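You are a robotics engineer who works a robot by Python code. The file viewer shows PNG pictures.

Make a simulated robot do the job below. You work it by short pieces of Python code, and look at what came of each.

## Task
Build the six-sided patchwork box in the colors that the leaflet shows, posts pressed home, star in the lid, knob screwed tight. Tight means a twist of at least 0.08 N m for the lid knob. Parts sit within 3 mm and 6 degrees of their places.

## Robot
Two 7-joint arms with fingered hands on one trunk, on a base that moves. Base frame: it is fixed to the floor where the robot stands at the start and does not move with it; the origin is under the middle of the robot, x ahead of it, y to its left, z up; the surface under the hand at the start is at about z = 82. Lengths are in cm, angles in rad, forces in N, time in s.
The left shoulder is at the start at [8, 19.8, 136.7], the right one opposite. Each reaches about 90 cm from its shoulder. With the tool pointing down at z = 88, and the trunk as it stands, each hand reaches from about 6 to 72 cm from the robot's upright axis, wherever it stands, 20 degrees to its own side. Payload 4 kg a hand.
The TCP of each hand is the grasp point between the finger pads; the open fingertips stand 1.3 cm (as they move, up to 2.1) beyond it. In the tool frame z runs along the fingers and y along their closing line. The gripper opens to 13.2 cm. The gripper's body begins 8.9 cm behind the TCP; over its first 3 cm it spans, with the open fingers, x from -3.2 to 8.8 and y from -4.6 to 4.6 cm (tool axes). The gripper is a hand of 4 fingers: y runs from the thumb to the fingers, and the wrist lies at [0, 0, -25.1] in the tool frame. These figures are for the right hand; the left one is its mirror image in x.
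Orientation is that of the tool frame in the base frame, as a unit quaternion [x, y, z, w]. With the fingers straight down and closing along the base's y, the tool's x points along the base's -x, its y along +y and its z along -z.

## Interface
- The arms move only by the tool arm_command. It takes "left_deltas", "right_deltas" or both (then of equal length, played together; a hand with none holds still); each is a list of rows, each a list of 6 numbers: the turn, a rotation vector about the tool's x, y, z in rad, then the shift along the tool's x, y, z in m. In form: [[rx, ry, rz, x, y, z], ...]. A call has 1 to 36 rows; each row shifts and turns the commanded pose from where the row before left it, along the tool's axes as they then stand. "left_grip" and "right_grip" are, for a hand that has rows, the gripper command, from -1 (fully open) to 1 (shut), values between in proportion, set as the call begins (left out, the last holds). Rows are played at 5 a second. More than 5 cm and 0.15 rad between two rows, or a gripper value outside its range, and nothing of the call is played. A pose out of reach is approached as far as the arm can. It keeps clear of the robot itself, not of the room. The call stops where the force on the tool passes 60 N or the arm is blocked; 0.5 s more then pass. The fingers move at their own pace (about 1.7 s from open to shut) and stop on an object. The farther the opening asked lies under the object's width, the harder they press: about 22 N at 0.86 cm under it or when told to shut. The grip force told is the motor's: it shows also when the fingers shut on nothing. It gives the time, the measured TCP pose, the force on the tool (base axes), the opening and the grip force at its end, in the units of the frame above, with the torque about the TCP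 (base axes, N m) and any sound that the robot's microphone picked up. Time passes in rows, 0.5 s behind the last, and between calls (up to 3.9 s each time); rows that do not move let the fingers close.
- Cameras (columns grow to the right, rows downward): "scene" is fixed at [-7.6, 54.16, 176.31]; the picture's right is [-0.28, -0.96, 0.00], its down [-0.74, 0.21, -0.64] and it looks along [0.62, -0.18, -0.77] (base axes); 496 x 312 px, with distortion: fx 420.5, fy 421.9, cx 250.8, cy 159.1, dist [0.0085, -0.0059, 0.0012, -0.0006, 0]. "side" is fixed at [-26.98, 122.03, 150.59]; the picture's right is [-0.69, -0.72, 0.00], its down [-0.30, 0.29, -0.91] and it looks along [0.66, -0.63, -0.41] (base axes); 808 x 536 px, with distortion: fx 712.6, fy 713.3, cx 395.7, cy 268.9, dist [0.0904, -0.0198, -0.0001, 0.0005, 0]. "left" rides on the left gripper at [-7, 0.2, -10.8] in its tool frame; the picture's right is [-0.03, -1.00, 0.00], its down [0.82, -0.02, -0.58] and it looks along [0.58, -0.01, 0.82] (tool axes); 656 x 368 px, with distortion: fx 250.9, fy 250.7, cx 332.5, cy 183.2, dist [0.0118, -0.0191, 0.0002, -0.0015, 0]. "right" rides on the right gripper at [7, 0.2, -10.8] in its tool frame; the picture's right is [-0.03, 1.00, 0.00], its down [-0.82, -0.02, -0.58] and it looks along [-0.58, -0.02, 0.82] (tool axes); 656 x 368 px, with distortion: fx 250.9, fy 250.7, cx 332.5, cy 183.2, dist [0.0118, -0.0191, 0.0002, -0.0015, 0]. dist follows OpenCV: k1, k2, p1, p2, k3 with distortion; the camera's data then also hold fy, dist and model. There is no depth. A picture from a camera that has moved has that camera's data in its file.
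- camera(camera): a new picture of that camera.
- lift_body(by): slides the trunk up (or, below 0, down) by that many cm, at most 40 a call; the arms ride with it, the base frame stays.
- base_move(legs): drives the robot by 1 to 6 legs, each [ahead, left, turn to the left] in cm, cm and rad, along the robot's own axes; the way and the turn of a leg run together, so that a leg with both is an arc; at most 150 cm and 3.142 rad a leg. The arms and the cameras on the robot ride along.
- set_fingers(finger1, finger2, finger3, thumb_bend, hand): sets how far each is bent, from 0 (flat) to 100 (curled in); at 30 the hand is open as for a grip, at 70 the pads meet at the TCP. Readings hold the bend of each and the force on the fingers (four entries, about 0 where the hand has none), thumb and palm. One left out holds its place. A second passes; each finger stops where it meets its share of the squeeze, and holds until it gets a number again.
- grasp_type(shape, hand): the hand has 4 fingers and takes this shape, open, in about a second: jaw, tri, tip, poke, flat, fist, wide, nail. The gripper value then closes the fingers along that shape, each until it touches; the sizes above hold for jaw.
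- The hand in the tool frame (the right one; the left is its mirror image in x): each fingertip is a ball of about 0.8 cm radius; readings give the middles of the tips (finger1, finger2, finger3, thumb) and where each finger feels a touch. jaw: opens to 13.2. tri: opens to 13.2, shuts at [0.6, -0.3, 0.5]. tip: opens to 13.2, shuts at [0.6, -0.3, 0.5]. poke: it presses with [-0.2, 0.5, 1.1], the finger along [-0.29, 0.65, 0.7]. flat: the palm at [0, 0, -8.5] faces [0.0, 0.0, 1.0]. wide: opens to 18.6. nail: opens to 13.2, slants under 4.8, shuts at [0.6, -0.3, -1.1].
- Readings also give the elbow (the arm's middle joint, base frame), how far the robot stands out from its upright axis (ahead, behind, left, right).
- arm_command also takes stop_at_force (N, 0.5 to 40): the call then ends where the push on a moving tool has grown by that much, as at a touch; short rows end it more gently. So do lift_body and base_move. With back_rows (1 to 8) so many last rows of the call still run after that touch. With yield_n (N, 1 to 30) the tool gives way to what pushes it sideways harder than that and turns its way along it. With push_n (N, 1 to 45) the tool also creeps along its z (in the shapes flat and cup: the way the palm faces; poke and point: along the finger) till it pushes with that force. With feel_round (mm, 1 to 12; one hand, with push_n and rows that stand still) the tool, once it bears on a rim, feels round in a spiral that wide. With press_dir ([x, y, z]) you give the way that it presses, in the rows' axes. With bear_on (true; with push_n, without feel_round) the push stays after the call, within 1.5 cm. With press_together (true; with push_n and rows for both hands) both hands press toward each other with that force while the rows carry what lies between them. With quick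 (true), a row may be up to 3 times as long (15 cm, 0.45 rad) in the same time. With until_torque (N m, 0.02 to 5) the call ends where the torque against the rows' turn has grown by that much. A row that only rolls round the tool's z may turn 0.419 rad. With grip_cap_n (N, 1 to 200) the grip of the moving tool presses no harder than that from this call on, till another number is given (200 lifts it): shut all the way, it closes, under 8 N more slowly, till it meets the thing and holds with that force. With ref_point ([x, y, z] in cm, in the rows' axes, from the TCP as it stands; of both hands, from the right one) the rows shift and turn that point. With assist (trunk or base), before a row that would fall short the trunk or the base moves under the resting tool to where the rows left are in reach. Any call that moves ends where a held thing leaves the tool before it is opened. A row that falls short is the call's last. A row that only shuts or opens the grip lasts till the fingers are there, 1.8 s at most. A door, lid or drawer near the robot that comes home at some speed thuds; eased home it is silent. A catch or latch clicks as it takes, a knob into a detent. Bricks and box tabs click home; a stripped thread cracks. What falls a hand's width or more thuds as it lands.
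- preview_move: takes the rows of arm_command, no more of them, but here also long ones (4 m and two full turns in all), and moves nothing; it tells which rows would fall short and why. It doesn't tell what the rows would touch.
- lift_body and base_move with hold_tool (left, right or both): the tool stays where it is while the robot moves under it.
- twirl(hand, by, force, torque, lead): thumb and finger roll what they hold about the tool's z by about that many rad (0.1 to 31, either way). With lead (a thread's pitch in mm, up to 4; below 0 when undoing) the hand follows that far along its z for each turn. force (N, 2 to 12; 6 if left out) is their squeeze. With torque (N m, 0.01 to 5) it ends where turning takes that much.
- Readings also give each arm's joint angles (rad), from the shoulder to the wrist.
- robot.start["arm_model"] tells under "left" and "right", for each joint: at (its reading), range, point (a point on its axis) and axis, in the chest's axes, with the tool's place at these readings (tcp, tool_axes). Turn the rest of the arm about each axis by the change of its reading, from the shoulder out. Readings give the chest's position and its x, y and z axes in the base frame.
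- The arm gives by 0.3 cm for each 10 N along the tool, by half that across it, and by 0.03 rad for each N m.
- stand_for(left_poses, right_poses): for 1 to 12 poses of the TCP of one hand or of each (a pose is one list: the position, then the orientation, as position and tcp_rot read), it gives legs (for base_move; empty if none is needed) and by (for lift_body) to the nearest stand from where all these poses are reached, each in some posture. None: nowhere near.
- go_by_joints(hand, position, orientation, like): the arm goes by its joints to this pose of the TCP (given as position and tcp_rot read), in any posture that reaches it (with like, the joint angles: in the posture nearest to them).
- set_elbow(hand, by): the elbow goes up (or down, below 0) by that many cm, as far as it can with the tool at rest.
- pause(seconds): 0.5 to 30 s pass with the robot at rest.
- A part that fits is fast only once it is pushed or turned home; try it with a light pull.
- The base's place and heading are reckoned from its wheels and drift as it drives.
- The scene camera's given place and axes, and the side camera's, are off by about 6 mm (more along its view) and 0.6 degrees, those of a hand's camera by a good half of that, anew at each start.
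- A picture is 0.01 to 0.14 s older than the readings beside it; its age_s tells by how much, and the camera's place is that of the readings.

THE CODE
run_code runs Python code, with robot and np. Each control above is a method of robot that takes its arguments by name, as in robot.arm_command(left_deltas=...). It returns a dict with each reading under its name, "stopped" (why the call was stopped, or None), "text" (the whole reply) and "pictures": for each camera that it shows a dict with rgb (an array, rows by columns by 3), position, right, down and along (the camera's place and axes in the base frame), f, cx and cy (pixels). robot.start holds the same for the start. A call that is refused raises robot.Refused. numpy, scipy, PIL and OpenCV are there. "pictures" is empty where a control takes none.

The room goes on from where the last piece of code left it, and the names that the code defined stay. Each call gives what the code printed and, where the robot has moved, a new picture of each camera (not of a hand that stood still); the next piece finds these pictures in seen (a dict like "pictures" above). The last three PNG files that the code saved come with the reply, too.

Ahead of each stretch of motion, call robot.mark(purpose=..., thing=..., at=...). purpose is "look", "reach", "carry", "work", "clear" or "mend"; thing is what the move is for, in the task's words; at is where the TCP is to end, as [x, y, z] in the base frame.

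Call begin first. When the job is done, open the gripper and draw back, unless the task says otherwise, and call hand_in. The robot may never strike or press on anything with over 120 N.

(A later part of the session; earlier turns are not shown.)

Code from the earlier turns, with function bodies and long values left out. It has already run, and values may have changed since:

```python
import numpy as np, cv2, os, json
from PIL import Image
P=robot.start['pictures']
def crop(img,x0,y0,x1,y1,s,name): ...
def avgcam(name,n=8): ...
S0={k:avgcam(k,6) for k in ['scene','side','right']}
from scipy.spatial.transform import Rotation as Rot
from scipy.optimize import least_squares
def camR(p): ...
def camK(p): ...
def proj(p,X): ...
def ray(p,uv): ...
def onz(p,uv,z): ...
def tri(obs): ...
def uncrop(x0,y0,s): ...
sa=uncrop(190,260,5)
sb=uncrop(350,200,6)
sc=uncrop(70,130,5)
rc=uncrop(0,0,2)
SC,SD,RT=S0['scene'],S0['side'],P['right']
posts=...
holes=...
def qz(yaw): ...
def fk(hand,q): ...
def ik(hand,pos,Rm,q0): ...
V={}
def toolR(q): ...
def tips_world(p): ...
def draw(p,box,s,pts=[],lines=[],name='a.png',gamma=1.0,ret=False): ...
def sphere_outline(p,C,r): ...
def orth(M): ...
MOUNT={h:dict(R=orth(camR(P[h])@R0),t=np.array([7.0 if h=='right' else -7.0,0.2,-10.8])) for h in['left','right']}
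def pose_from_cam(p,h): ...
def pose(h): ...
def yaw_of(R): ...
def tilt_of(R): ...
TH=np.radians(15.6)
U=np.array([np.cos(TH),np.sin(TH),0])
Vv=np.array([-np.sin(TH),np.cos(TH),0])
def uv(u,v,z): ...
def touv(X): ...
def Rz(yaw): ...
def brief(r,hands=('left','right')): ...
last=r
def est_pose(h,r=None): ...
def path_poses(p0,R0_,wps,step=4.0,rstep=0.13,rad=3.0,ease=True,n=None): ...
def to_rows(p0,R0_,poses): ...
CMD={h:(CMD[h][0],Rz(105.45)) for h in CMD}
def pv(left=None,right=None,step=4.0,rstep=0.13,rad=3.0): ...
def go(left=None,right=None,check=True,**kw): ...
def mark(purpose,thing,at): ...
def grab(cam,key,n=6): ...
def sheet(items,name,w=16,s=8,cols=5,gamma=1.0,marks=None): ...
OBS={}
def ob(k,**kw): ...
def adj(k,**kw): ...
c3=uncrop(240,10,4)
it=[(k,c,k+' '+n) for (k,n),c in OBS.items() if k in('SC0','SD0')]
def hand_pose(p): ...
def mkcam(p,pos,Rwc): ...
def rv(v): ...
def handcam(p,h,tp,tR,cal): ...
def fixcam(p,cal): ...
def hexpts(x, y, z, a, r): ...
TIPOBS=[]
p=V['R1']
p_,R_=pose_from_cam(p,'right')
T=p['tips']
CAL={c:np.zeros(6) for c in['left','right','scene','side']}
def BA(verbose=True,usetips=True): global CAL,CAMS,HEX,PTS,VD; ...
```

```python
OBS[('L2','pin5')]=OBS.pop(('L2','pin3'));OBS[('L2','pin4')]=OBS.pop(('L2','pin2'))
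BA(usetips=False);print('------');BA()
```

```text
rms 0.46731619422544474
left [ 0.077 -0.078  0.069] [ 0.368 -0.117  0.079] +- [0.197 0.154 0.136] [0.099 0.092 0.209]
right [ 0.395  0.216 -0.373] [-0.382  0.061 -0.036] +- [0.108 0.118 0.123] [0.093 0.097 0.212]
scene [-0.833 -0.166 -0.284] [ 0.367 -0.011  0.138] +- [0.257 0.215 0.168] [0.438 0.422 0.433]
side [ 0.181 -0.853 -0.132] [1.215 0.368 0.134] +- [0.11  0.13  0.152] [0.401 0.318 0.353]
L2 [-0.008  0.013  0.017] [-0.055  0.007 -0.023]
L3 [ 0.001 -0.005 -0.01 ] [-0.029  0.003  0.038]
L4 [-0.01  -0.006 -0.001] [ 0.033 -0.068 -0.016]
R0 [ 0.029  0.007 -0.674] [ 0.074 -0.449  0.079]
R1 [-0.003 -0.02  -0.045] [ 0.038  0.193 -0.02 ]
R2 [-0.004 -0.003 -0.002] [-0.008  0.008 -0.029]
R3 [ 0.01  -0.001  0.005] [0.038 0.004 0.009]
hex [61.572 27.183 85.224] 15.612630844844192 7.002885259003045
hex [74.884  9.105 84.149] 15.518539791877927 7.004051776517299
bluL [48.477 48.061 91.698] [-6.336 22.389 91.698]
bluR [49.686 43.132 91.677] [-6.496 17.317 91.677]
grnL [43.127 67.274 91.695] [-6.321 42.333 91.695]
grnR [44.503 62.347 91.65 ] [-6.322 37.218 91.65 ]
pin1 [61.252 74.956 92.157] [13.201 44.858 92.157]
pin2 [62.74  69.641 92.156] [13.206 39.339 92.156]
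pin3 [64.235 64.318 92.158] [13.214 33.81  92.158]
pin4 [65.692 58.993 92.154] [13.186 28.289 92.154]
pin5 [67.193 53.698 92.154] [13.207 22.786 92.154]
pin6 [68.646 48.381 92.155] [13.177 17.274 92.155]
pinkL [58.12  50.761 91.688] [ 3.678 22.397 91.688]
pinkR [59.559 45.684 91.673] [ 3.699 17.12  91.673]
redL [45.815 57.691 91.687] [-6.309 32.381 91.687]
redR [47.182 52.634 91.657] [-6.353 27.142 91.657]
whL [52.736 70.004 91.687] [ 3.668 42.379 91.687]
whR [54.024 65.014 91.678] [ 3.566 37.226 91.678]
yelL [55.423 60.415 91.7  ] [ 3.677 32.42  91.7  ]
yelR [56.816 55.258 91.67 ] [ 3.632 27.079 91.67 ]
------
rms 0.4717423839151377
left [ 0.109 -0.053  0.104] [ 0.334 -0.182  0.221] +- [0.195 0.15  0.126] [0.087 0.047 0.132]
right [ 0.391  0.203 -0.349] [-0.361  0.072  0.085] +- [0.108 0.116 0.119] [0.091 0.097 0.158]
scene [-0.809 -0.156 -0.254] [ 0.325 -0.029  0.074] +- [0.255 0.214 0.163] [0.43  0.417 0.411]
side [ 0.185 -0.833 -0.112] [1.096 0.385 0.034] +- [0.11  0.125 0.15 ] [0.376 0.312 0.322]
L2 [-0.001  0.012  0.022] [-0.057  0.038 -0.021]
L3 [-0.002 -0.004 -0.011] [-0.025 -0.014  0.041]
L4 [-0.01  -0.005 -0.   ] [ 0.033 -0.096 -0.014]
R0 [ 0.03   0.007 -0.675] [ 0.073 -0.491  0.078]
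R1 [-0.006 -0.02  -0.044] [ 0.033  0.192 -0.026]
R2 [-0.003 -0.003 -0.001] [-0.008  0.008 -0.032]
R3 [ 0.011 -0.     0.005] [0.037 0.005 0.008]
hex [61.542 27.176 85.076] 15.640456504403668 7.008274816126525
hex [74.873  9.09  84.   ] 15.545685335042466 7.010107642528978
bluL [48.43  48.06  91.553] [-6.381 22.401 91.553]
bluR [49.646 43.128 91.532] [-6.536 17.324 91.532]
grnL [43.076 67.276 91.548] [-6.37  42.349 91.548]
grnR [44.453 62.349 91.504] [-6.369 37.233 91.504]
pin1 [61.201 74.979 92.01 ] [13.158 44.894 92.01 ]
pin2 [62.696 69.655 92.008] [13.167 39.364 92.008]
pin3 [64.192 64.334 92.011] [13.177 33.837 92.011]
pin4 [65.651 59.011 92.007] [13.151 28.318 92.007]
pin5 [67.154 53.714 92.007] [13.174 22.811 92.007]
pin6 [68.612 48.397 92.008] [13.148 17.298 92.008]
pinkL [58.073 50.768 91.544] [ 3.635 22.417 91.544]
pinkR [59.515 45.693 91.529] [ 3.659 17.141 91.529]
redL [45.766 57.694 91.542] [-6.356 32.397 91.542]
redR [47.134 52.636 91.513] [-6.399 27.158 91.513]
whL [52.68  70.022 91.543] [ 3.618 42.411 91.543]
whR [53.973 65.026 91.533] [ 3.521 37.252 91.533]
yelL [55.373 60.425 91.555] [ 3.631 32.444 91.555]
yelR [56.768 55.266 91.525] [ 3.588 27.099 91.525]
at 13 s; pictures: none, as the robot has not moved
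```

```python
BC=HEX[0][:2].copy(); TH=np.radians(15.6)
def circ(C,r,n=40):
    t=np.linspace(0,2*np.pi,n); return np.array(C)+r*np.c_[np.cos(t),np.sin(t),0*t]
def zof(cam,xy,px):
    s=least_squares(lambda z:proj(cam,[xy[0],xy[1],z[0]])[0]-px,[85.]);return round(s.x[0],2),s.fun
S=CAMS['SD0']
print('post1 shoulder',zof(S,PTS['pin1'],sa(147,489)),'rack top',zof(S,PTS['pin1'],sa(168,692)),'tip',zof(S,PTS['pin1'],sa(145,461)))
print('post4 shoulder',zof(S,PTS['pin4'],sa(481,271)),'rack top',zof(S,PTS['pin4'],sa(493,455)),'tip',zof(S,PTS['pin4'],sa(479,243)))
A=onz(S,[sa(158,734)],84)[0];print('rack corner',touv(A),zof(S,A,sa(160,762)))
A=onz(S,[sb(614,697)],85.08)[0];print('base corner',touv(A),np.linalg.norm(touv(A)[:2]),zof(S,A,sb(613,732)))
A=onz(S,[sb(663,430)],84.0)[0];print('ring corner',np.linalg.norm(A[:2]-HEX[1][:2]),zof(S,A,sb(663,448)))
def postlines(cam,xy,zb=84.0,zs=91.6,zt=92.5,r=0.7,rp=0.3):
    return [proj(cam,circ([xy[0],xy[1],z],rr)) for z,rr in[(zb,r),(zs,r),(zs,rp),(zt,0.15)]]
for k,box,s,n in [('L4',(280,50,500,135),6,'a.png'),('SD0',(200,275,340,420),8,'b.png')]:
    draw(CAMS[k],box,s,[],sum([postlines(CAMS[k],PTS['pin%d'%i]) for i in range(1,7)],[]),name=n)
C=CAMS['R3'];L=[]
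for hx,ro,zs in[(HEX[0],9.1,[85.08,83.1]),(HEX[1],8.7,[84,83.1]),(HEX[1],5.6,[84,83.1])]:
    for z in zs:
        q=hexpts(hx[0],hx[1],z,hx[3],ro);L.append(proj(C,np.vstack([q,q[:1]])))
for i in range(6):L.append(proj(C,circ(PTS['h%d'%i],0.42)));L.append(proj(C,circ(PTS['r%d'%i],0.42)))
draw(C,(250,20,450,290),5,[],L,name='c.png')
```

```text
post1 shoulder (np.float64(91.54), array([ 0.013, -0.001])) rack top (np.float64(84.03), array([ 0.262, -0.028])) tip (np.float64(92.55), array([-0.207,  0.023]))
post4 shoulder (np.float64(91.48), array([-0.033,  0.002])) rack top (np.float64(84.05), array([-0.007,  0.   ])) tip (np.float64(92.58), array([-0.007,  0.   ]))
rack corner [11.303 47.981 84.   ] (np.float64(82.95), array([ 0.213, -0.023]))
base corner [-7.841  4.794 85.08 ] 9.190559994055791 (np.float64(83.8), array([-0.073, -0.003]))
ring corner 8.697145698747963 (np.float64(83.27), array([-0.138, -0.006]))
at 13 s; pictures: a.png, b.png, c.png
```

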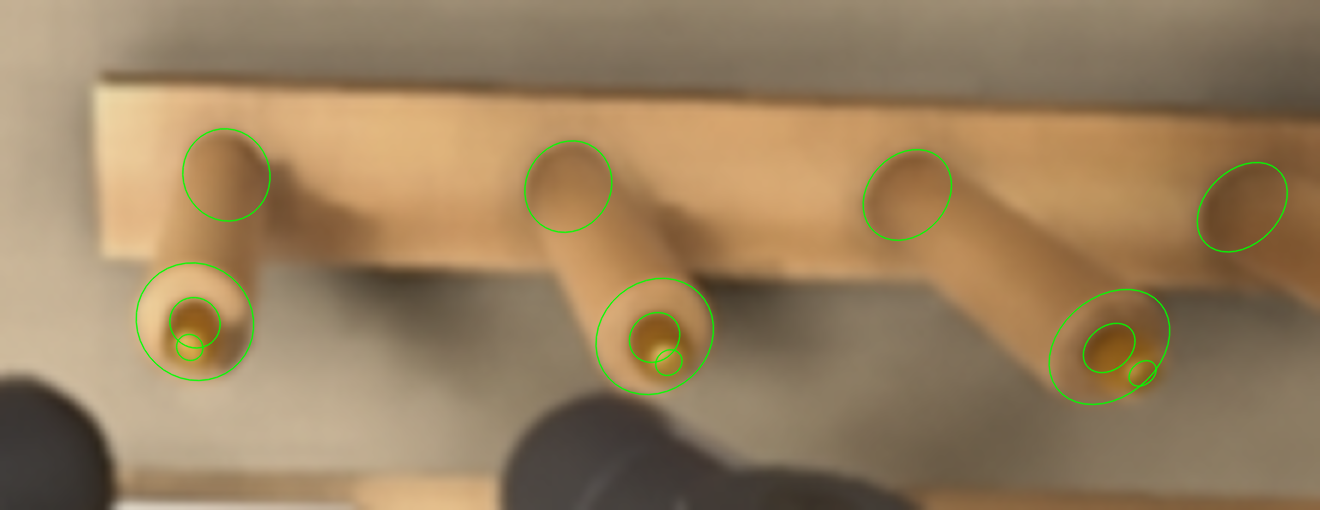

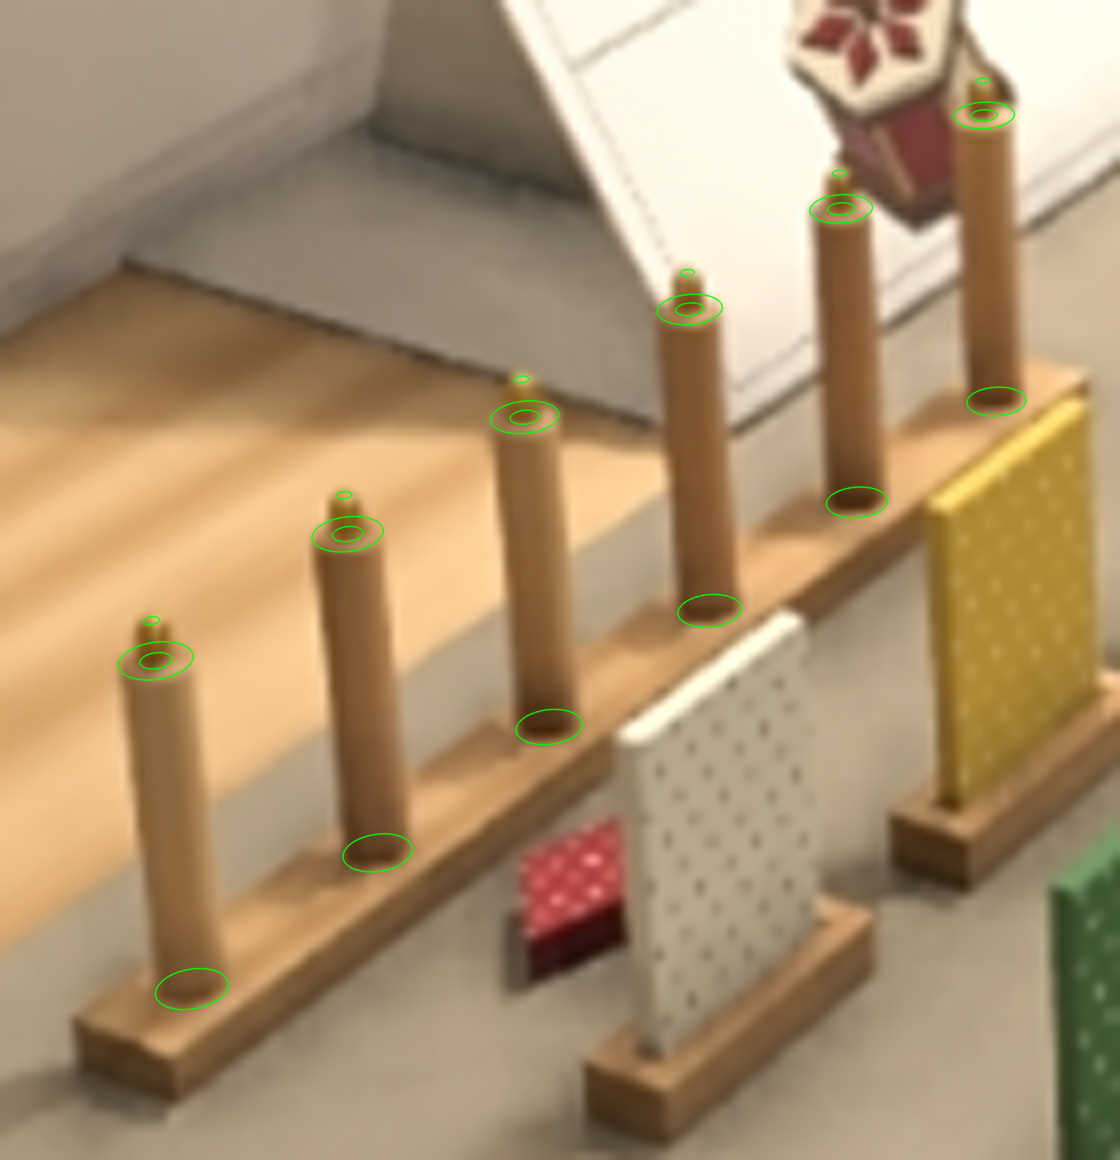

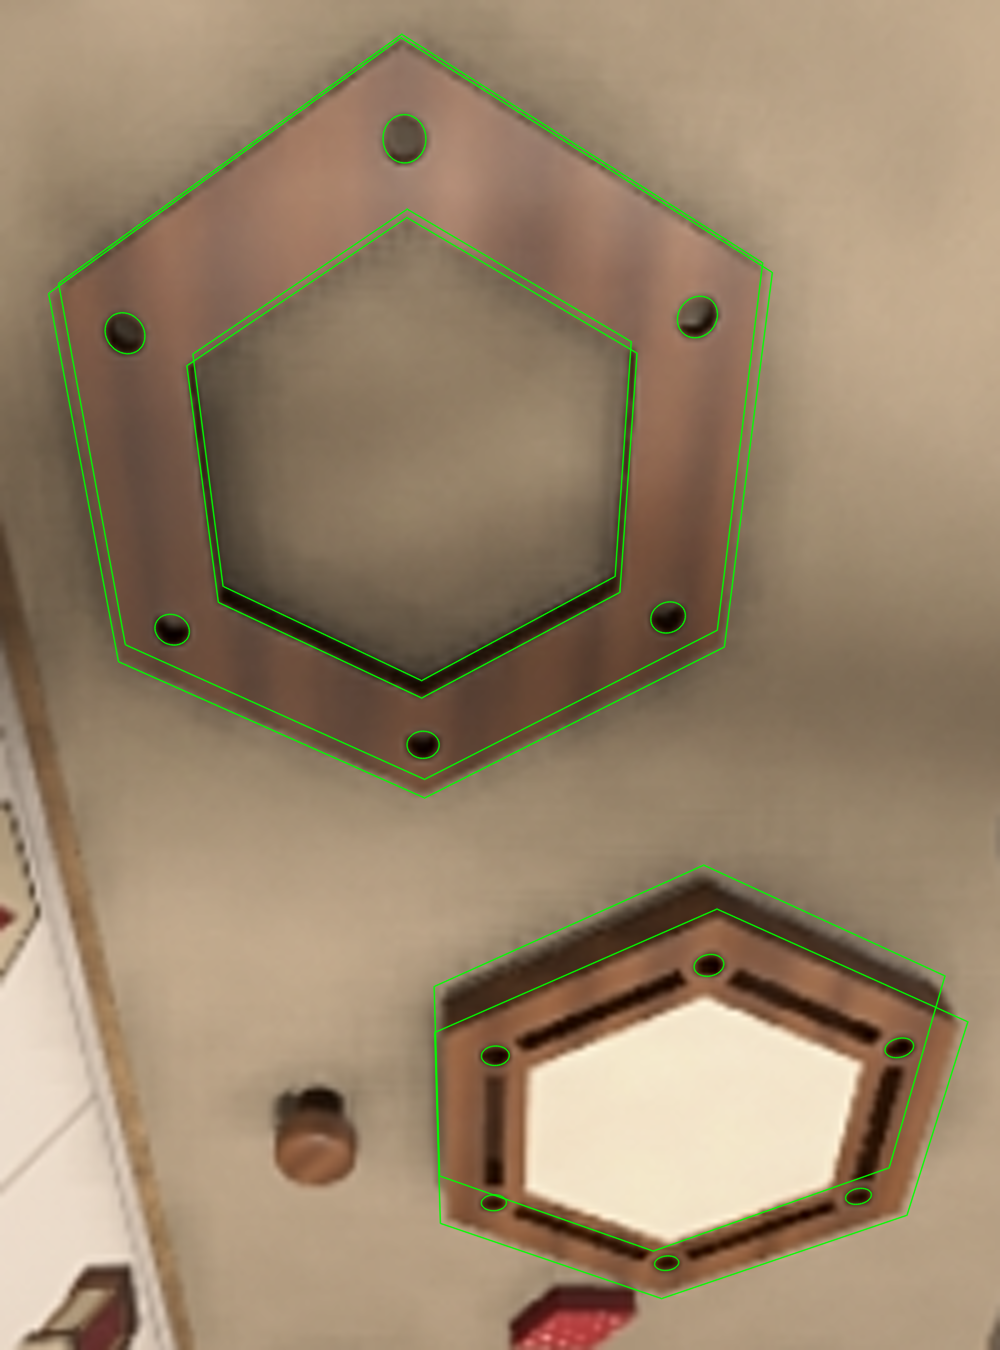

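```python
def cam_of(k):
    p=V[k];c=p['cam']
    if c in('left','right'):
        tp,tR=hand_pose(p);return handcam(p,c,tp,tR,CAL[c])
    return fixcam(p,CAL[c])
def toolcam(k):
    p=V[k];return handcam(p,p['cam'],np.zeros(3),np.eye(3),CAL[p['cam']])
def gval(gap): return float(1-2*gap/13.2)
PSI=285.6; RP=Rz(PSI); PINCH=np.array([-1.78,0,0.5])
def tcp_for(pt,R,off=PINCH): return np.array(pt,float)-R@off
g=tcp_for([*PTS['pin6'][:2],90.3],RP); print(g,touv(g))
mark("reach","post",g)
go(left=[(g+[0,0,4.5],RP),(g,RP)],lgrip=gval(2.5),step=2.5,rad=1.5,tail=1)
print(last['left_fingertips'])
grab('left','L5');C=cam_of('L5')
draw(C,(230,30,430,230),5,[],postlines(C,PTS['pin6'],zs=91.5),name='a.png')
```

```text
[70.327 48.876 90.8  ] [14.296 18.538 90.8  ]
left rows 5 cmd [70.327 48.876 90.8  ] est-cmd [-0.196  0.022  0.005] yaw 285.66 tilt [-0.465 -0.113]
t=14.6 stopped=None
 left pos [70.15, 48.86, 90.73] F [-0.2, 0.2, -0.2] T [0.0, -0.03, 0.0] gap 2.4 gf 0.0 ff [0.0, 0.1, 0.0, 0.0, 0.1, 0.0]
  left joints allow a turn about the tool's z of: [4.014, -2.094]
[[-1.82, 2.05, 0.49], [1.83, 2.02, 0.55], [1.8, -2.02, 0.52], [-1.81, -2.0, 0.53]]
at 15 s; pictures: scene, left, side, a.png
```

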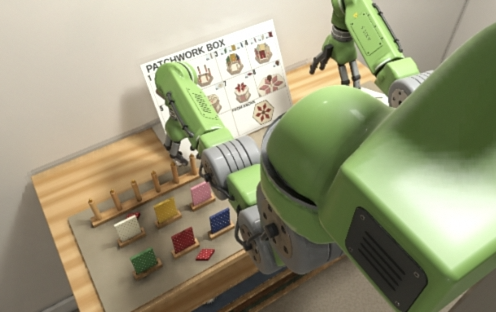

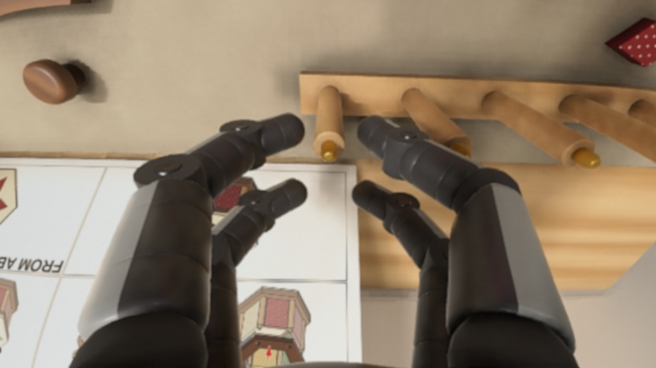

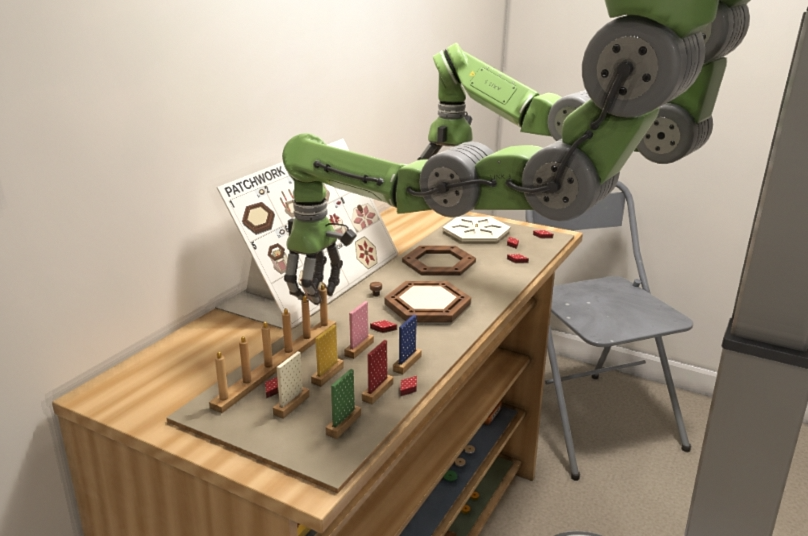

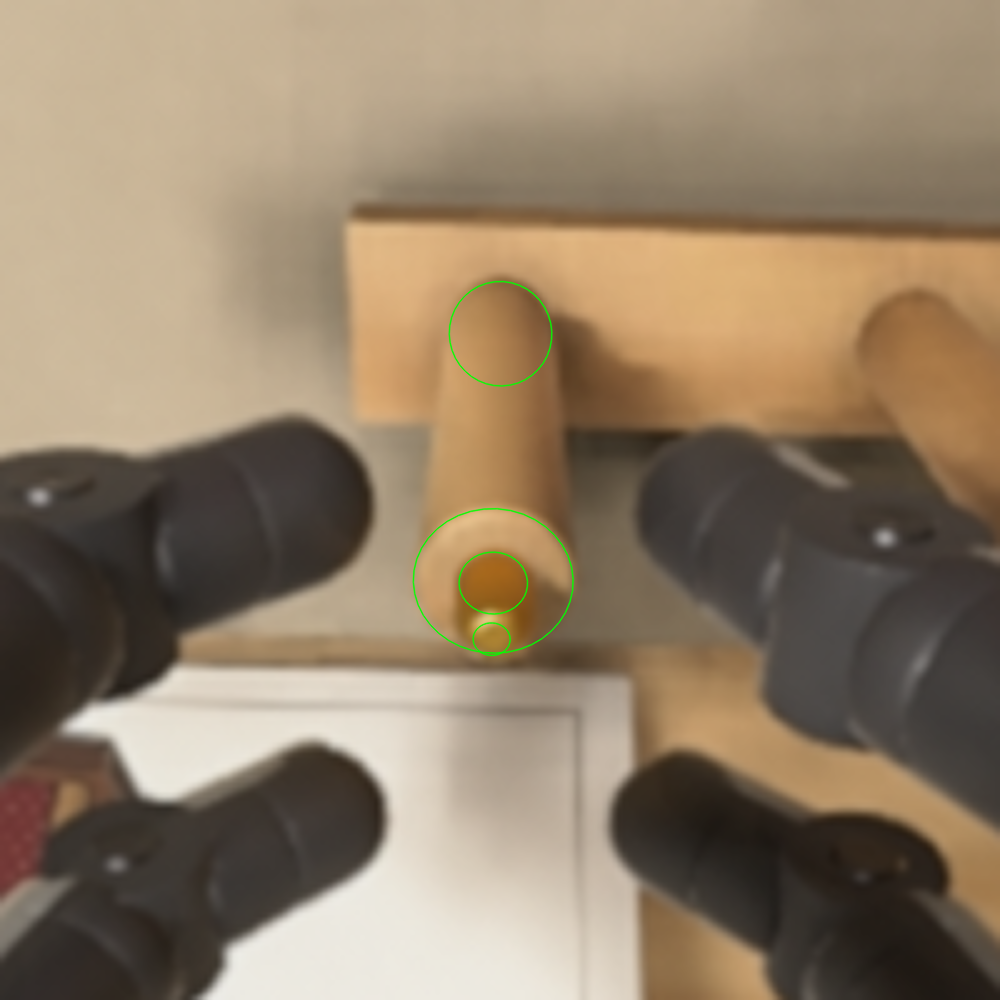

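```python
from scipy.ndimage import map_coordinates, gaussian_filter
def edges_along(img,pts,nrm,rng=2.5,pol=None):
    t=np.arange(-rng-1,rng+1.01,0.25)
    X=pts[:,None,:]+t[None,:,None]*nrm[:,None,:]
    prof=np.stack([map_coordinates(img[...,c],[X[...,1],X[...,0]],order=1,mode='nearest') for c in range(3)],-1)
    g=(prof[:,6:]-prof[:,:-6]); tt=t[3:-3]
    m=np.linalg.norm(g,axis=-1) if pol is None else np.maximum(g@np.array(pol,float),0)
    m2=m*np.exp(-0.5*(tt/(rng*1.2))**2)
    i=np.clip(m2.argmax(1),1,len(tt)-2);j=np.arange(len(i))
    # local centroid
    w=np.maximum(m-0.6*m[j,i][:,None],0)*(np.abs(tt[None,:]-tt[i][:,None])<=1.5)
    off=(w*tt).sum(1)/np.maximum(w.sum(1),1e-6)
    return off,m[j,i]
def edgefit(cams,model,x0,sig,rngs=(3,2,1.5,1.5),thr=6,verbose=False):
    """model(x,cam)-> list of 3D polylines (or (polyline,pol)); cams: list"""
    x=np.array(x0,float);x0=x.copy();sig=np.array(sig,float)
    imgs=[gaussian_filter(c['rgb'].astype(np.float32),(0.5,0.5,0)) for c in cams]
    un=lambda m:(m if isinstance(m,tuple) else (m,None))
    for rng in rngs:
        D=[]
        for c,img in zip(cams,imgs):
            d_=[]
            for m in model(x,c):
                L,pol=un(m);q=proj(c,L);tg=np.gradient(q,axis=0);tg/=np.linalg.norm(tg,axis=1,keepdims=True)+1e-9
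                n=np.c_[tg[:,1],-tg[:,0]]
                off,mag=edges_along(img,q,n,rng,pol)
                ok=(mag>thr)&(q[:,0]>2)&(q[:,1]>2)&(q[:,0]<img.shape[1]-3)&(q[:,1]<img.shape[0]-3)
                d_.append((q+off[:,None]*n,n,ok*np.minimum(mag/20,1)**0.5))
            D.append(d_)
        def f(x):
            r=[((proj(c,un(m)[0])-e)*n).sum(1)*w/0.5 for c,d_ in zip(cams,D) for m,(e,n,w) in zip(model(x,c),d_)]
            return np.concatenate(r+[(x-x0)/sig])
        s=least_squares(f,x,loss='cauchy',f_scale=1.0);x=s.x
    if verbose: print('fit',x,'med res px %.2f'%(0.5*np.median(np.abs(s.fun))))
    return x
def overlay(c,model,x): return [proj(c,m[0] if isinstance(m,tuple) else m) for m in model(x,c)]
def post_curves(top,bot,c,r=0.7,span=(0.45,0.95),toparc=True):
    a=(bot-top)/np.linalg.norm(bot-top);v=c['position']-top;v-=a*(v@a);D=np.linalg.norm(v);e1=v/D;e2=np.cross(a,e1)
    ang=np.arccos(r/D);out=[]
    for s in(1,-1):
        o=r*(np.cos(ang)*e1+s*np.sin(ang)*e2);out.append(top+np.linspace(*span,12)[:,None]*(bot-top)+o)
    t=np.linspace(-1.2,1.2,16)[:,None];out.append(bot+r*(np.cos(t)*e1+np.sin(t)*e2))
    if toparc:
        t=np.linspace(-0.9,0.9,12)[:,None];out.append(top+r*(np.cos(t)*e1+np.sin(t)*e2))
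        t=np.linspace(-1.7,1.7,16)[:,None];out.append(top+0.35*(np.cos(t)*e1+np.sin(t)*e2))
    return out
def post_model(ztop):
    return lambda x,c:post_curves(np.array([x[0],x[1],ztop]),np.array([x[2],x[3],ztop+7.47]),c)
def fit_post(k,x0,ztop,name='a.png'):
    c=toolcam(k);m=post_model(ztop);x=edgefit([c],m,x0,[.5]*4,verbose=True)
    if name:draw(c,(280,50,380,180),8,[],overlay(c,m,x),name=name)
    return x
tp,tR=hand_pose(V['L5']);a=tR.T@(np.r_[PTS['pin6'][:2],91.5]-tp);b=tR.T@(np.r_[PTS['pin6'][:2],84.03]-tp);print(a,b)
x=fit_post('L5',[a[0],a[1],b[0],b[1]],a[2])
```

```text
[-1.603  0.072 -0.681] [-1.541  0.074  6.789]
fit [-1.6    0.051 -1.621  0.077] med res px 0.24
at 15 s; pictures: a.png
```

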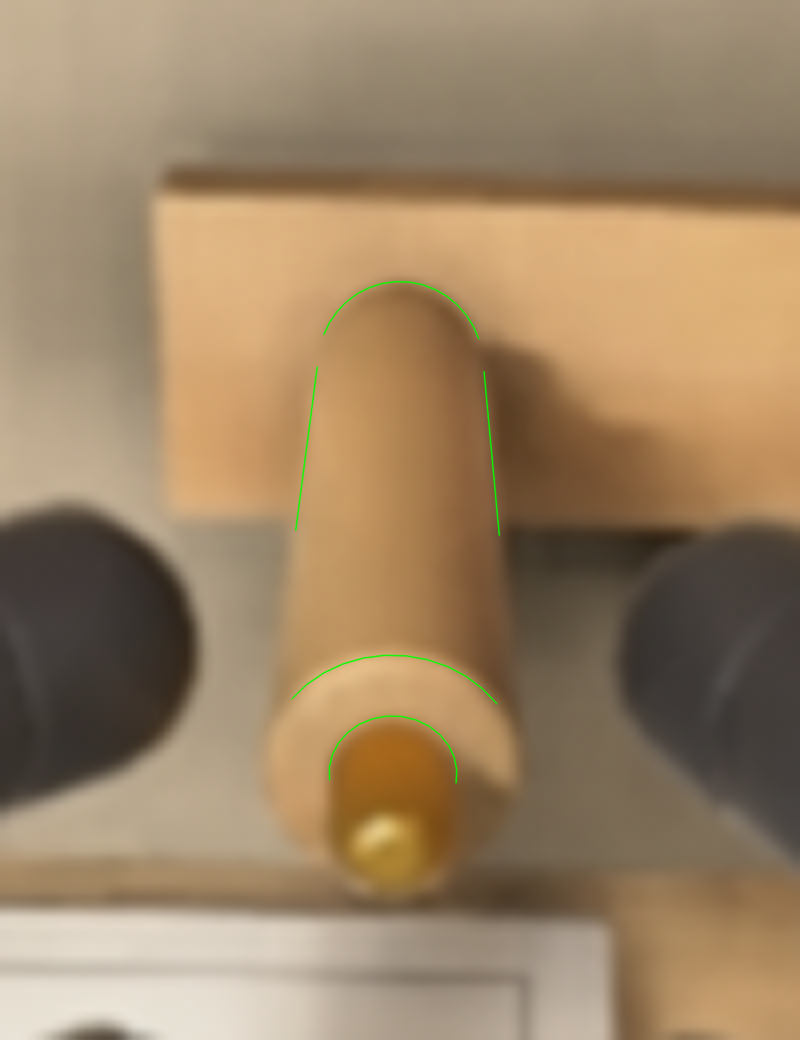

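```python
def rel(h,dv,tool=False):
    p,R=CMD[h]; return (p+(R@np.array(dv,float) if tool else np.array(dv,float)),R)
go(left=[rel('left',[0.2,0.05,0],True)],quiet=True,check=False)
r=robot.arm_command(left_deltas=[[0]*6],left_grip=gval(0.3));last=r
print(r['text'])
grab('left','L6');x=fit_post('L6',[-1.8,0,-1.8,0],-0.68)
```

```text
time_s: 16.8
left_position: [70.39, 49.03, 90.88]
left_tcp_rot: [0.991, 0.136, -0.003, 0.0]
left_contact_force: [-0.2, 0.7, -0.2]
left_mean force: [-0.17, -0.08, 0.13]
left_torque: [0.01, 0.01, -0.03]
left_finger_gap: 0.87
left_finger_force: 15.9
left_shape: tri
left_bend: [67.0, 72.0, 72.0, 68.0]
left_finger forces: [15.7, 0.0, 0.0, 0.0, 15.8, 0.1]
left_fingertips: [[-1.77, 1.29, 0.41], [1.81, 0.47, 0.16], [1.82, -0.48, 0.22], [-1.81, -0.92, 0.56]]
left_touch: [[-1.91, 0.88, 0.3], -, -, [-1.9, -0.52, 0.5]]
left_joint angles: [-0.096, 0.456, 0.703, 0.456, 2.492, 1.977, 1.021]
left_elbow: [40.05, 43.64, 118.5]
right_position: [75.89, 5.41, 100.82]
right_tcp_rot: [0.797, -0.604, 0.001, -0.001]
right_contact_force: [0.0, -0.8, 0.2]
right_mean force: [0.03, 0.04, 0.17]
right_torque: [-0.02, -0.01, 0.0]
right_finger_gap: 13.2
right_finger_force: 0.0
right_shape: jaw
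right_bend: [30.0, 30.0, 30.0, 30.0]
right_finger forces: [0.0, 0.0, 0.0, 0.0, 0.0, 0.0]
right_fingertips: [[1.75, 7.42, 0.46], [-1.78, 7.39, 0.48], [-1.82, -7.45, 0.54], [1.86, -7.38, 0.57]]
right_joint angles: [0.188, 0.093, 1.248, 0.56, 2.211, 2.429, -1.124]
right_elbow: [45.38, 2.84, 119.97]
left joints allow a turn about the tool's z of: [4.014, -2.094]
trunk travel left (down, up): [-77.6, 6.4]
robot x, y, heading: [13.81, 18.2, 0.27]
stands out: [68.8, 27.5, 27.5, 38.4]
chest position: [14.18, 18.34, 136.79]
chest axes: [[0.9639, 0.2663, -0.0031], [-0.2663, 0.9639, 0.0004], [0.0031, 0.0005, 1.0]]
fit [-1.857  0.162 -1.871  0.096] med res px 0.27
at 17 s; pictures: scene, left, side, a.png
```

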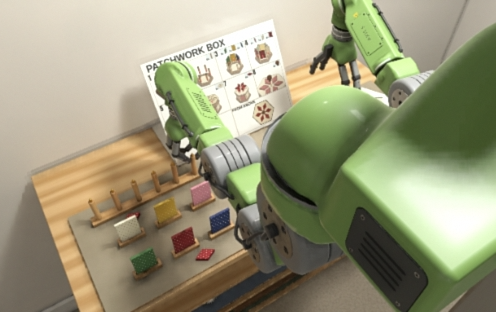

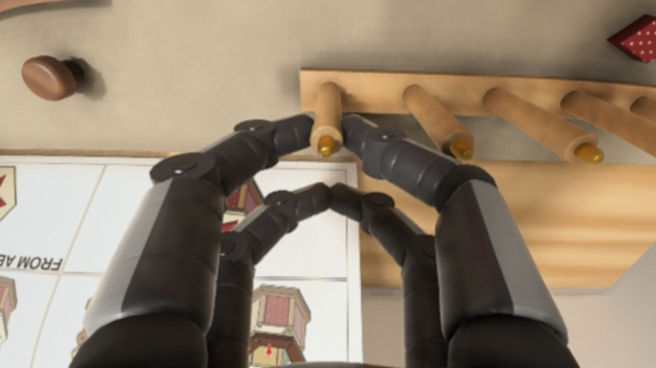

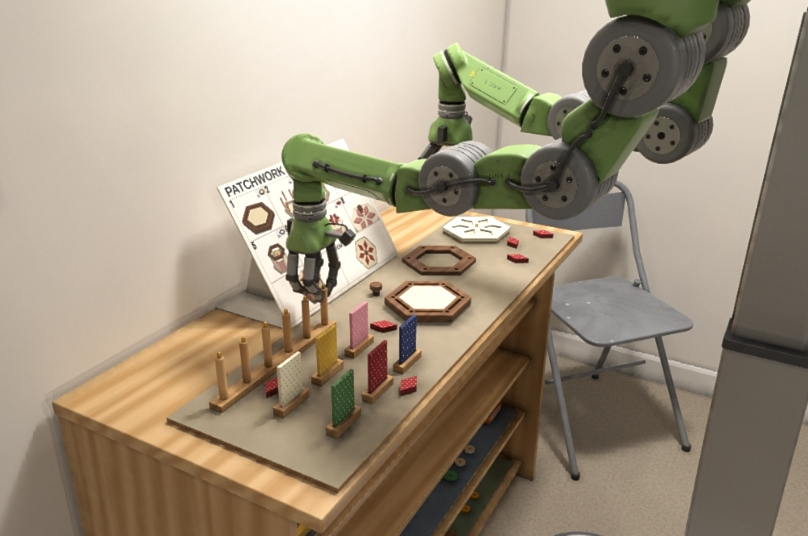

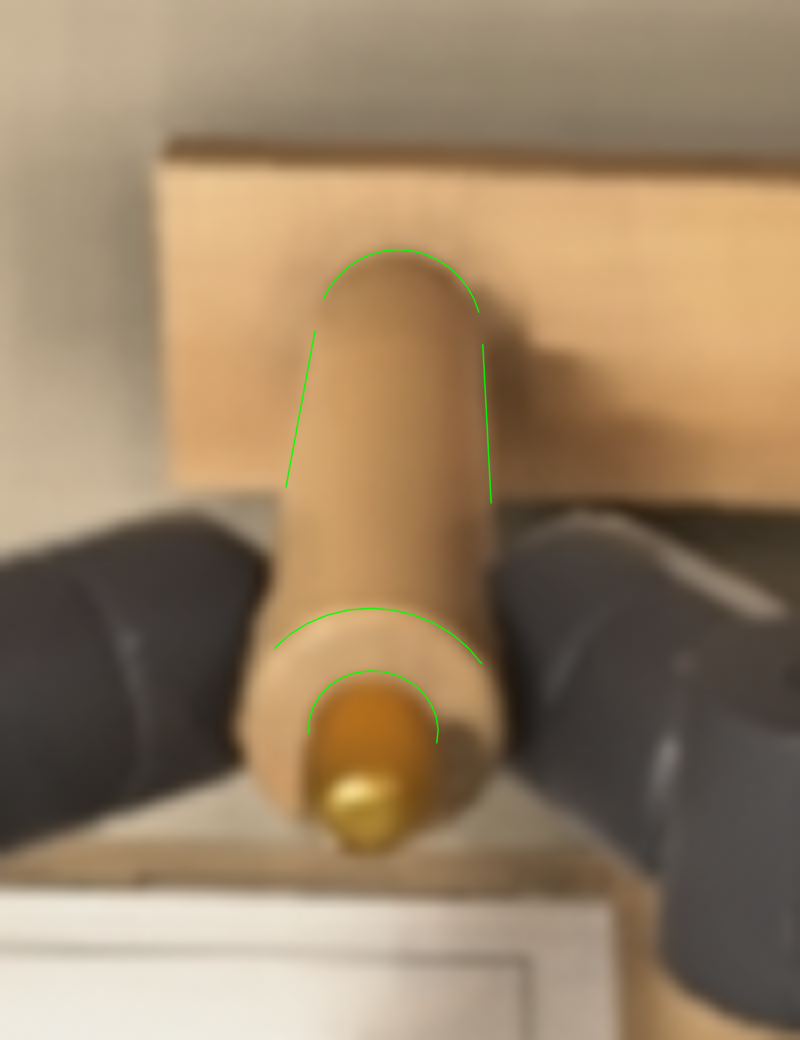

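```python
OFF=np.array([-1.87,0.13,6.79])   # lower shoulder of post in tool frame
def hole(i): return PTS['h%d'%i].copy()
hv=tcp_for(hole(2)+[0,0,2.0],RP,OFF)
p0=CMD['left'][0]
mark("carry","post",hv)
go(left=[(p0+[0,0,1.6],RP)],lgrip=1.0,head=2,step=0.9,ease=False,stop_at_force=6)
print(last['left_fingertips'],last.get('left_touch'))
if not last['stopped']:
    go(left=[(p0+[0,0,5.0],RP),(hv+[0,0,2.0],RP),(hv,RP)],rad=2.5,step=3.5,tail=1)
    print(last['left_fingertips'],last.get('left_touch'))
    grab('left','L7');grab('right','R7');grab('side','SD7')
    x=fit_post('L7',[-1.86,0.16,-1.87,0.1],-0.68)
```

```text
left rows 2 cmd [70.533 48.881 92.4  ] est-cmd [-0.094  0.055  0.056] yaw 285.73 tilt [-0.337 -0.226]
t=18.2 stopped=None
 left pos [70.4, 48.92, 92.44] F [0.6, 0.4, -0.1] T [0.02, 0.0, -0.01] gap 0.87 gf 22.3 ff [19.9, 0.0, 0.0, 0.1, 19.7, 0.0]
  left_touch: [[-1.89, 0.9, 0.4], None, None, [-1.97, -0.55, 0.46]]
  left joints allow a turn about the tool's z of: [4.014, -2.094]
[[-1.82, 1.46, 0.43], [1.81, 0.47, 0.16], [1.82, -0.48, 0.22], [-1.81, -0.92, 0.56]] [[-1.89, 0.9, 0.4], None, None, [-1.97, -0.55, 0.46]]
left rows 11 cmd [58.408 22.794 93.866] est-cmd [-0.034 -0.023  0.078] yaw 285.72 tilt [-0.307 -0.181]
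t=21.1 stopped=None
 left pos [58.38, 22.81, 93.97] F [0.3, -0.6, -0.8] T [-0.03, -0.01, -0.02] gap 0.87 gf 21.7 ff [19.7, 0.1, 0.0, 0.0, 19.5, 0.0]
  left_touch: [[-1.87, 0.89, 0.36], None, None, [-1.97, -0.53, 0.37]]
  left joints allow a turn about the tool's z of: [4.538, -2.094]
[[-1.8, 1.33, 0.41], [1.81, 0.47, 0.16], [1.82, -0.48, 0.22], [-1.89, -1.0, 0.45]] [[-1.87, 0.89, 0.36], None, None, [-1.97, -0.53, 0.37]]
fit [-1.858  0.189 -1.879  0.163] med res px 0.20
at 21 s; pictures: scene, left, side, a.png
```

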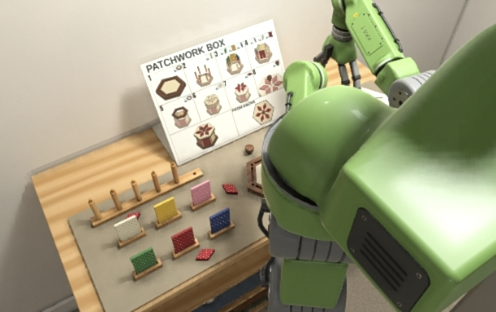

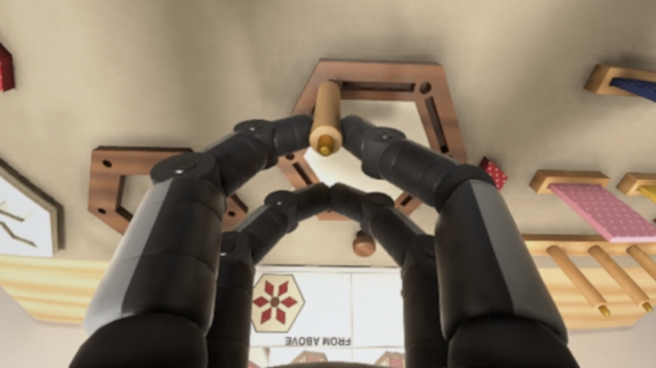

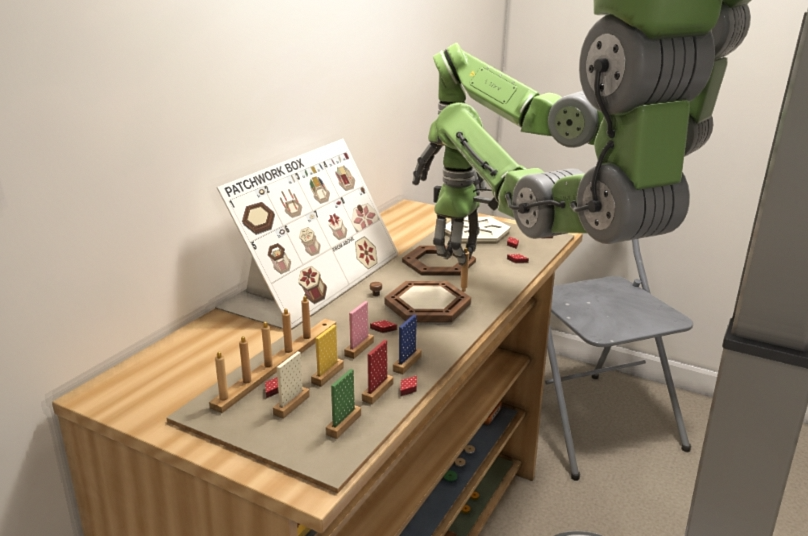

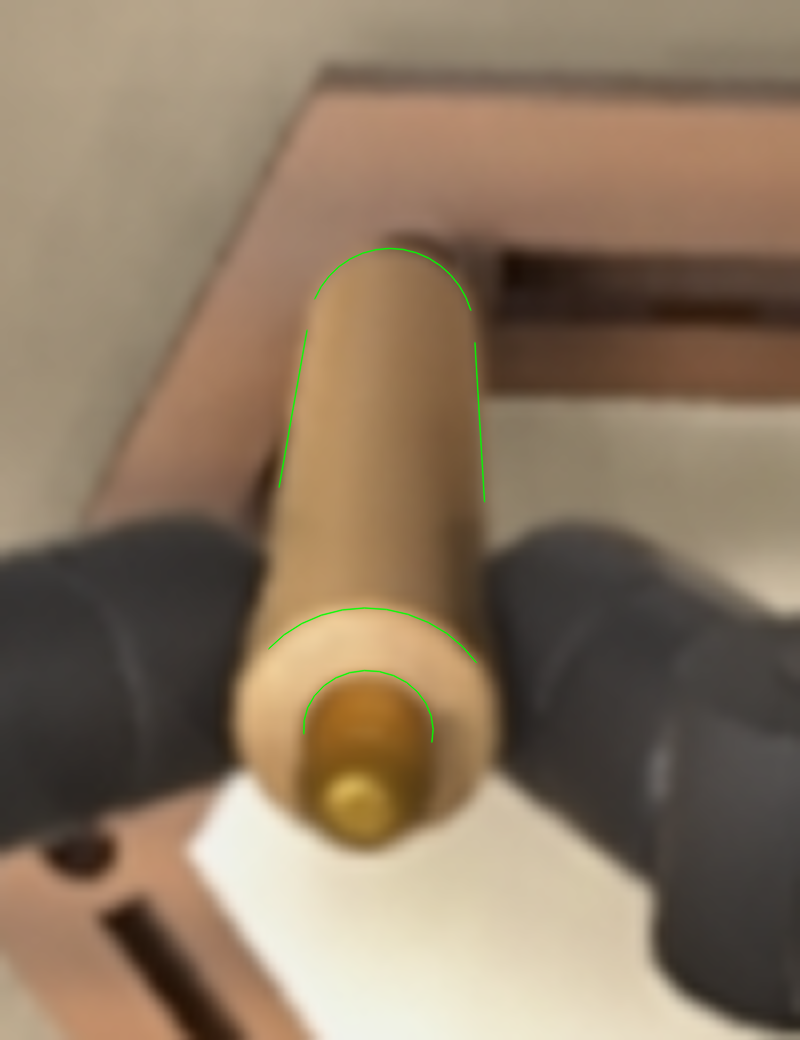

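```python
def hexline(hx,r,z): 
    q=hexpts(hx[0],hx[1],z,hx[3],r);return np.vstack([q,q[:1]])
# rectified top view of base from several views
def ortho(c,ctr,z,half=10,ppc=40,th=None):
    th=TH if th is None else th
    u_=np.array([np.cos(th),np.sin(th),0]);v_=np.array([-np.sin(th),np.cos(th),0])
    n=int(2*half*ppc);a=(half-(np.arange(n)+0.5)/ppc)
    X=np.r_[ctr[:2],z]+a[:,None,None]*u_+a[None,:,None]*v_
    q=proj(c,X.reshape(-1,3)).reshape(n,n,2).astype(np.float32)
    return cv2.remap(c['rgb'],q[...,0],q[...,1],cv2.INTER_CUBIC)
def odraw(img,ctr,lines,half=10,ppc=40,th=None,col=(0,255,0)):
    th=TH if th is None else th
    u_=np.array([np.cos(th),np.sin(th)]);v_=np.array([-np.sin(th),np.cos(th)])
    for L in lines:
        dd=np.array(L)[:,:2]-np.array(ctr)[:2];q=np.c_[(half-dd@v_)*ppc-0.5,(half-dd@u_)*ppc-0.5]
        cv2.polylines(img,[np.round(q*16).astype(np.int32).reshape(-1,1,2)],False,col,1,cv2.LINE_AA,4)
    return img
Ls=[circ(hole(i),0.42) for i in range(6)]+[hexline(HEX[0],8.9,85.08)]
T=[odraw(ortho(c,BC,85.08,10,32),BC,Ls,10,32) for c in[cam_of('L7'),CAMS['R0'],CAMS['R2'],cam_of('R7')]]
Image.fromarray(np.vstack([np.hstack(T[:2]),np.hstack(T[2:])])).save('a.png')
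tp,tR=hand_pose(V['L7']);bot=tp+tR@np.array([x[2],x[3],6.79]);print('post bottom',touv(bot),'hole',touv(hole(2)))
for k,n in[('R7','b.png'),('SD7','c.png')]:
    C=cam_of(k);q=proj(C,bot)[0]
    draw(C,(q[0]-25,q[1]-25,q[0]+25,q[1]+25),14,[],[proj(C,circ(bot,0.7)),proj(C,circ(bot-[0,0,1],0.2)),proj(C,circ(hole(2),0.42))],name=n)
```

```text
post bottom [-6.155 -3.569 87.166] hole [-6.067 -3.508 85.076]
at 21 s; pictures: a.png, b.png, c.png
```

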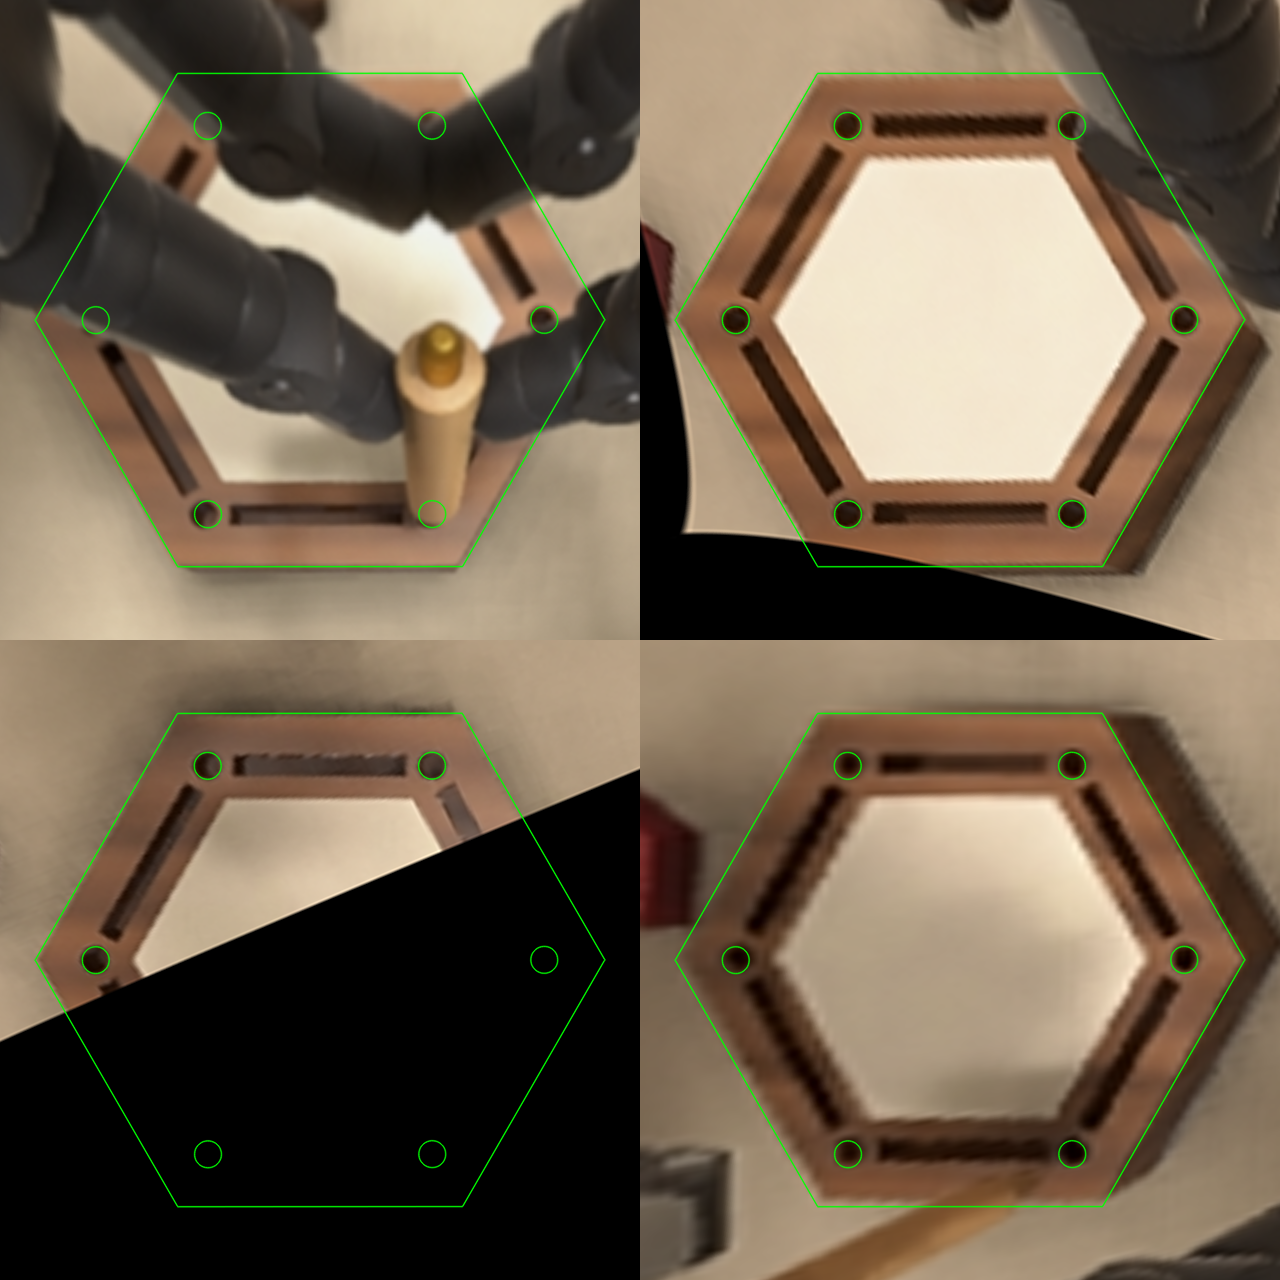

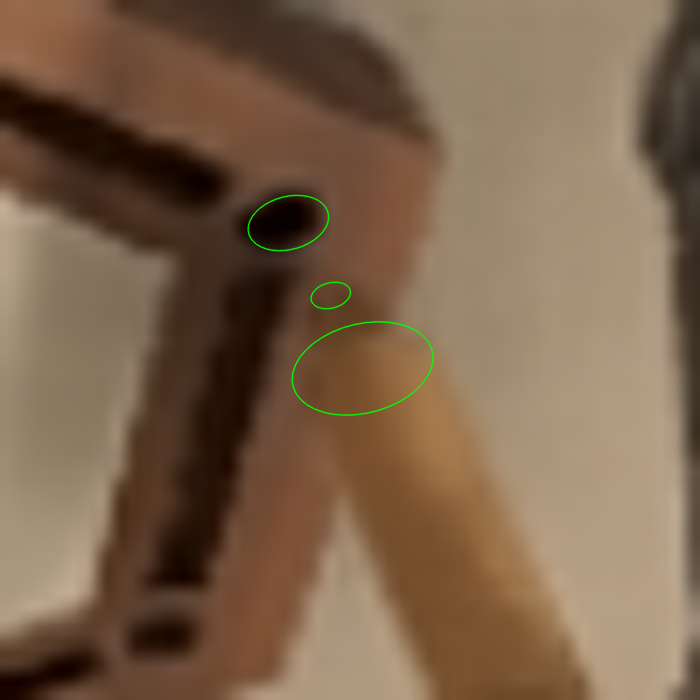

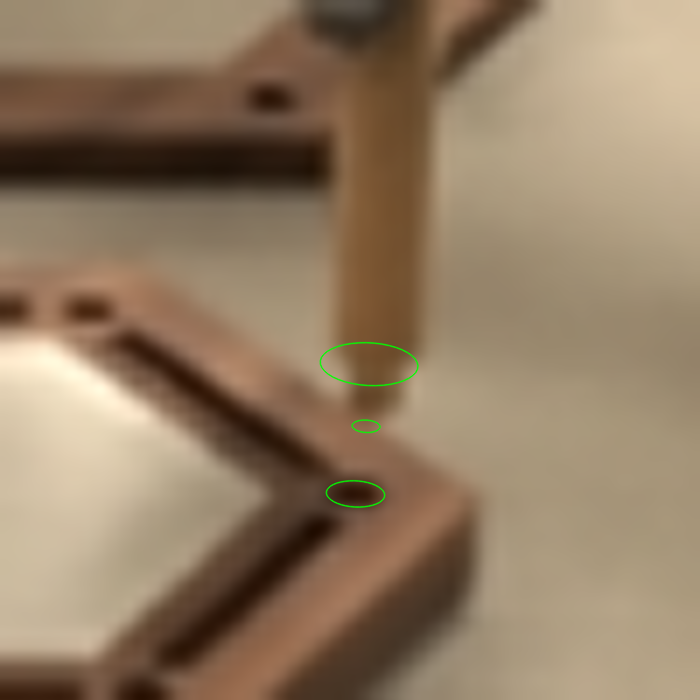

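```python
p1=CMD['left'][0]+0.11*U+0.08*Vv
keep=p1.copy()
r=go(left=[(p1-[0,0,0.5],RP),(np.r_[p1[:2],91.7],RP)],step=0.4,rad=0.1,ease=False,stop_at_force=5)
print(r['text'].split('\n')[0:3], r.get('left_touch'))
```

```text
left rows 6 cmd [58.493 22.9   91.7  ] est-cmd [-0.107 -0.037  0.173] yaw 285.75 tilt [-0.325 -0.181]
t=22.9 stopped=None
 left pos [58.39, 22.84, 91.94] F [0.5, 0.8, -0.5] T [-0.01, 0.0, 0.0] gap 0.87 gf 21.7 ff [19.6, 0.0, 0.1, 0.1, 19.5, 0.0]
  left_touch: [[-1.95, 0.9, 0.45], None, None, [-1.88, -0.5, 0.46]]
  left joints allow a turn about the tool's z of: [4.538, -1.745]
['time_s: 22.9', 'left_position: [58.39, 22.84, 91.94]', 'left_tcp_rot: [0.991, 0.137, -0.003, 0.001]'] [[-1.95, 0.9, 0.45], None, None, [-1.88, -0.5, 0.46]]
at 23 s; pictures: scene, left, side
```

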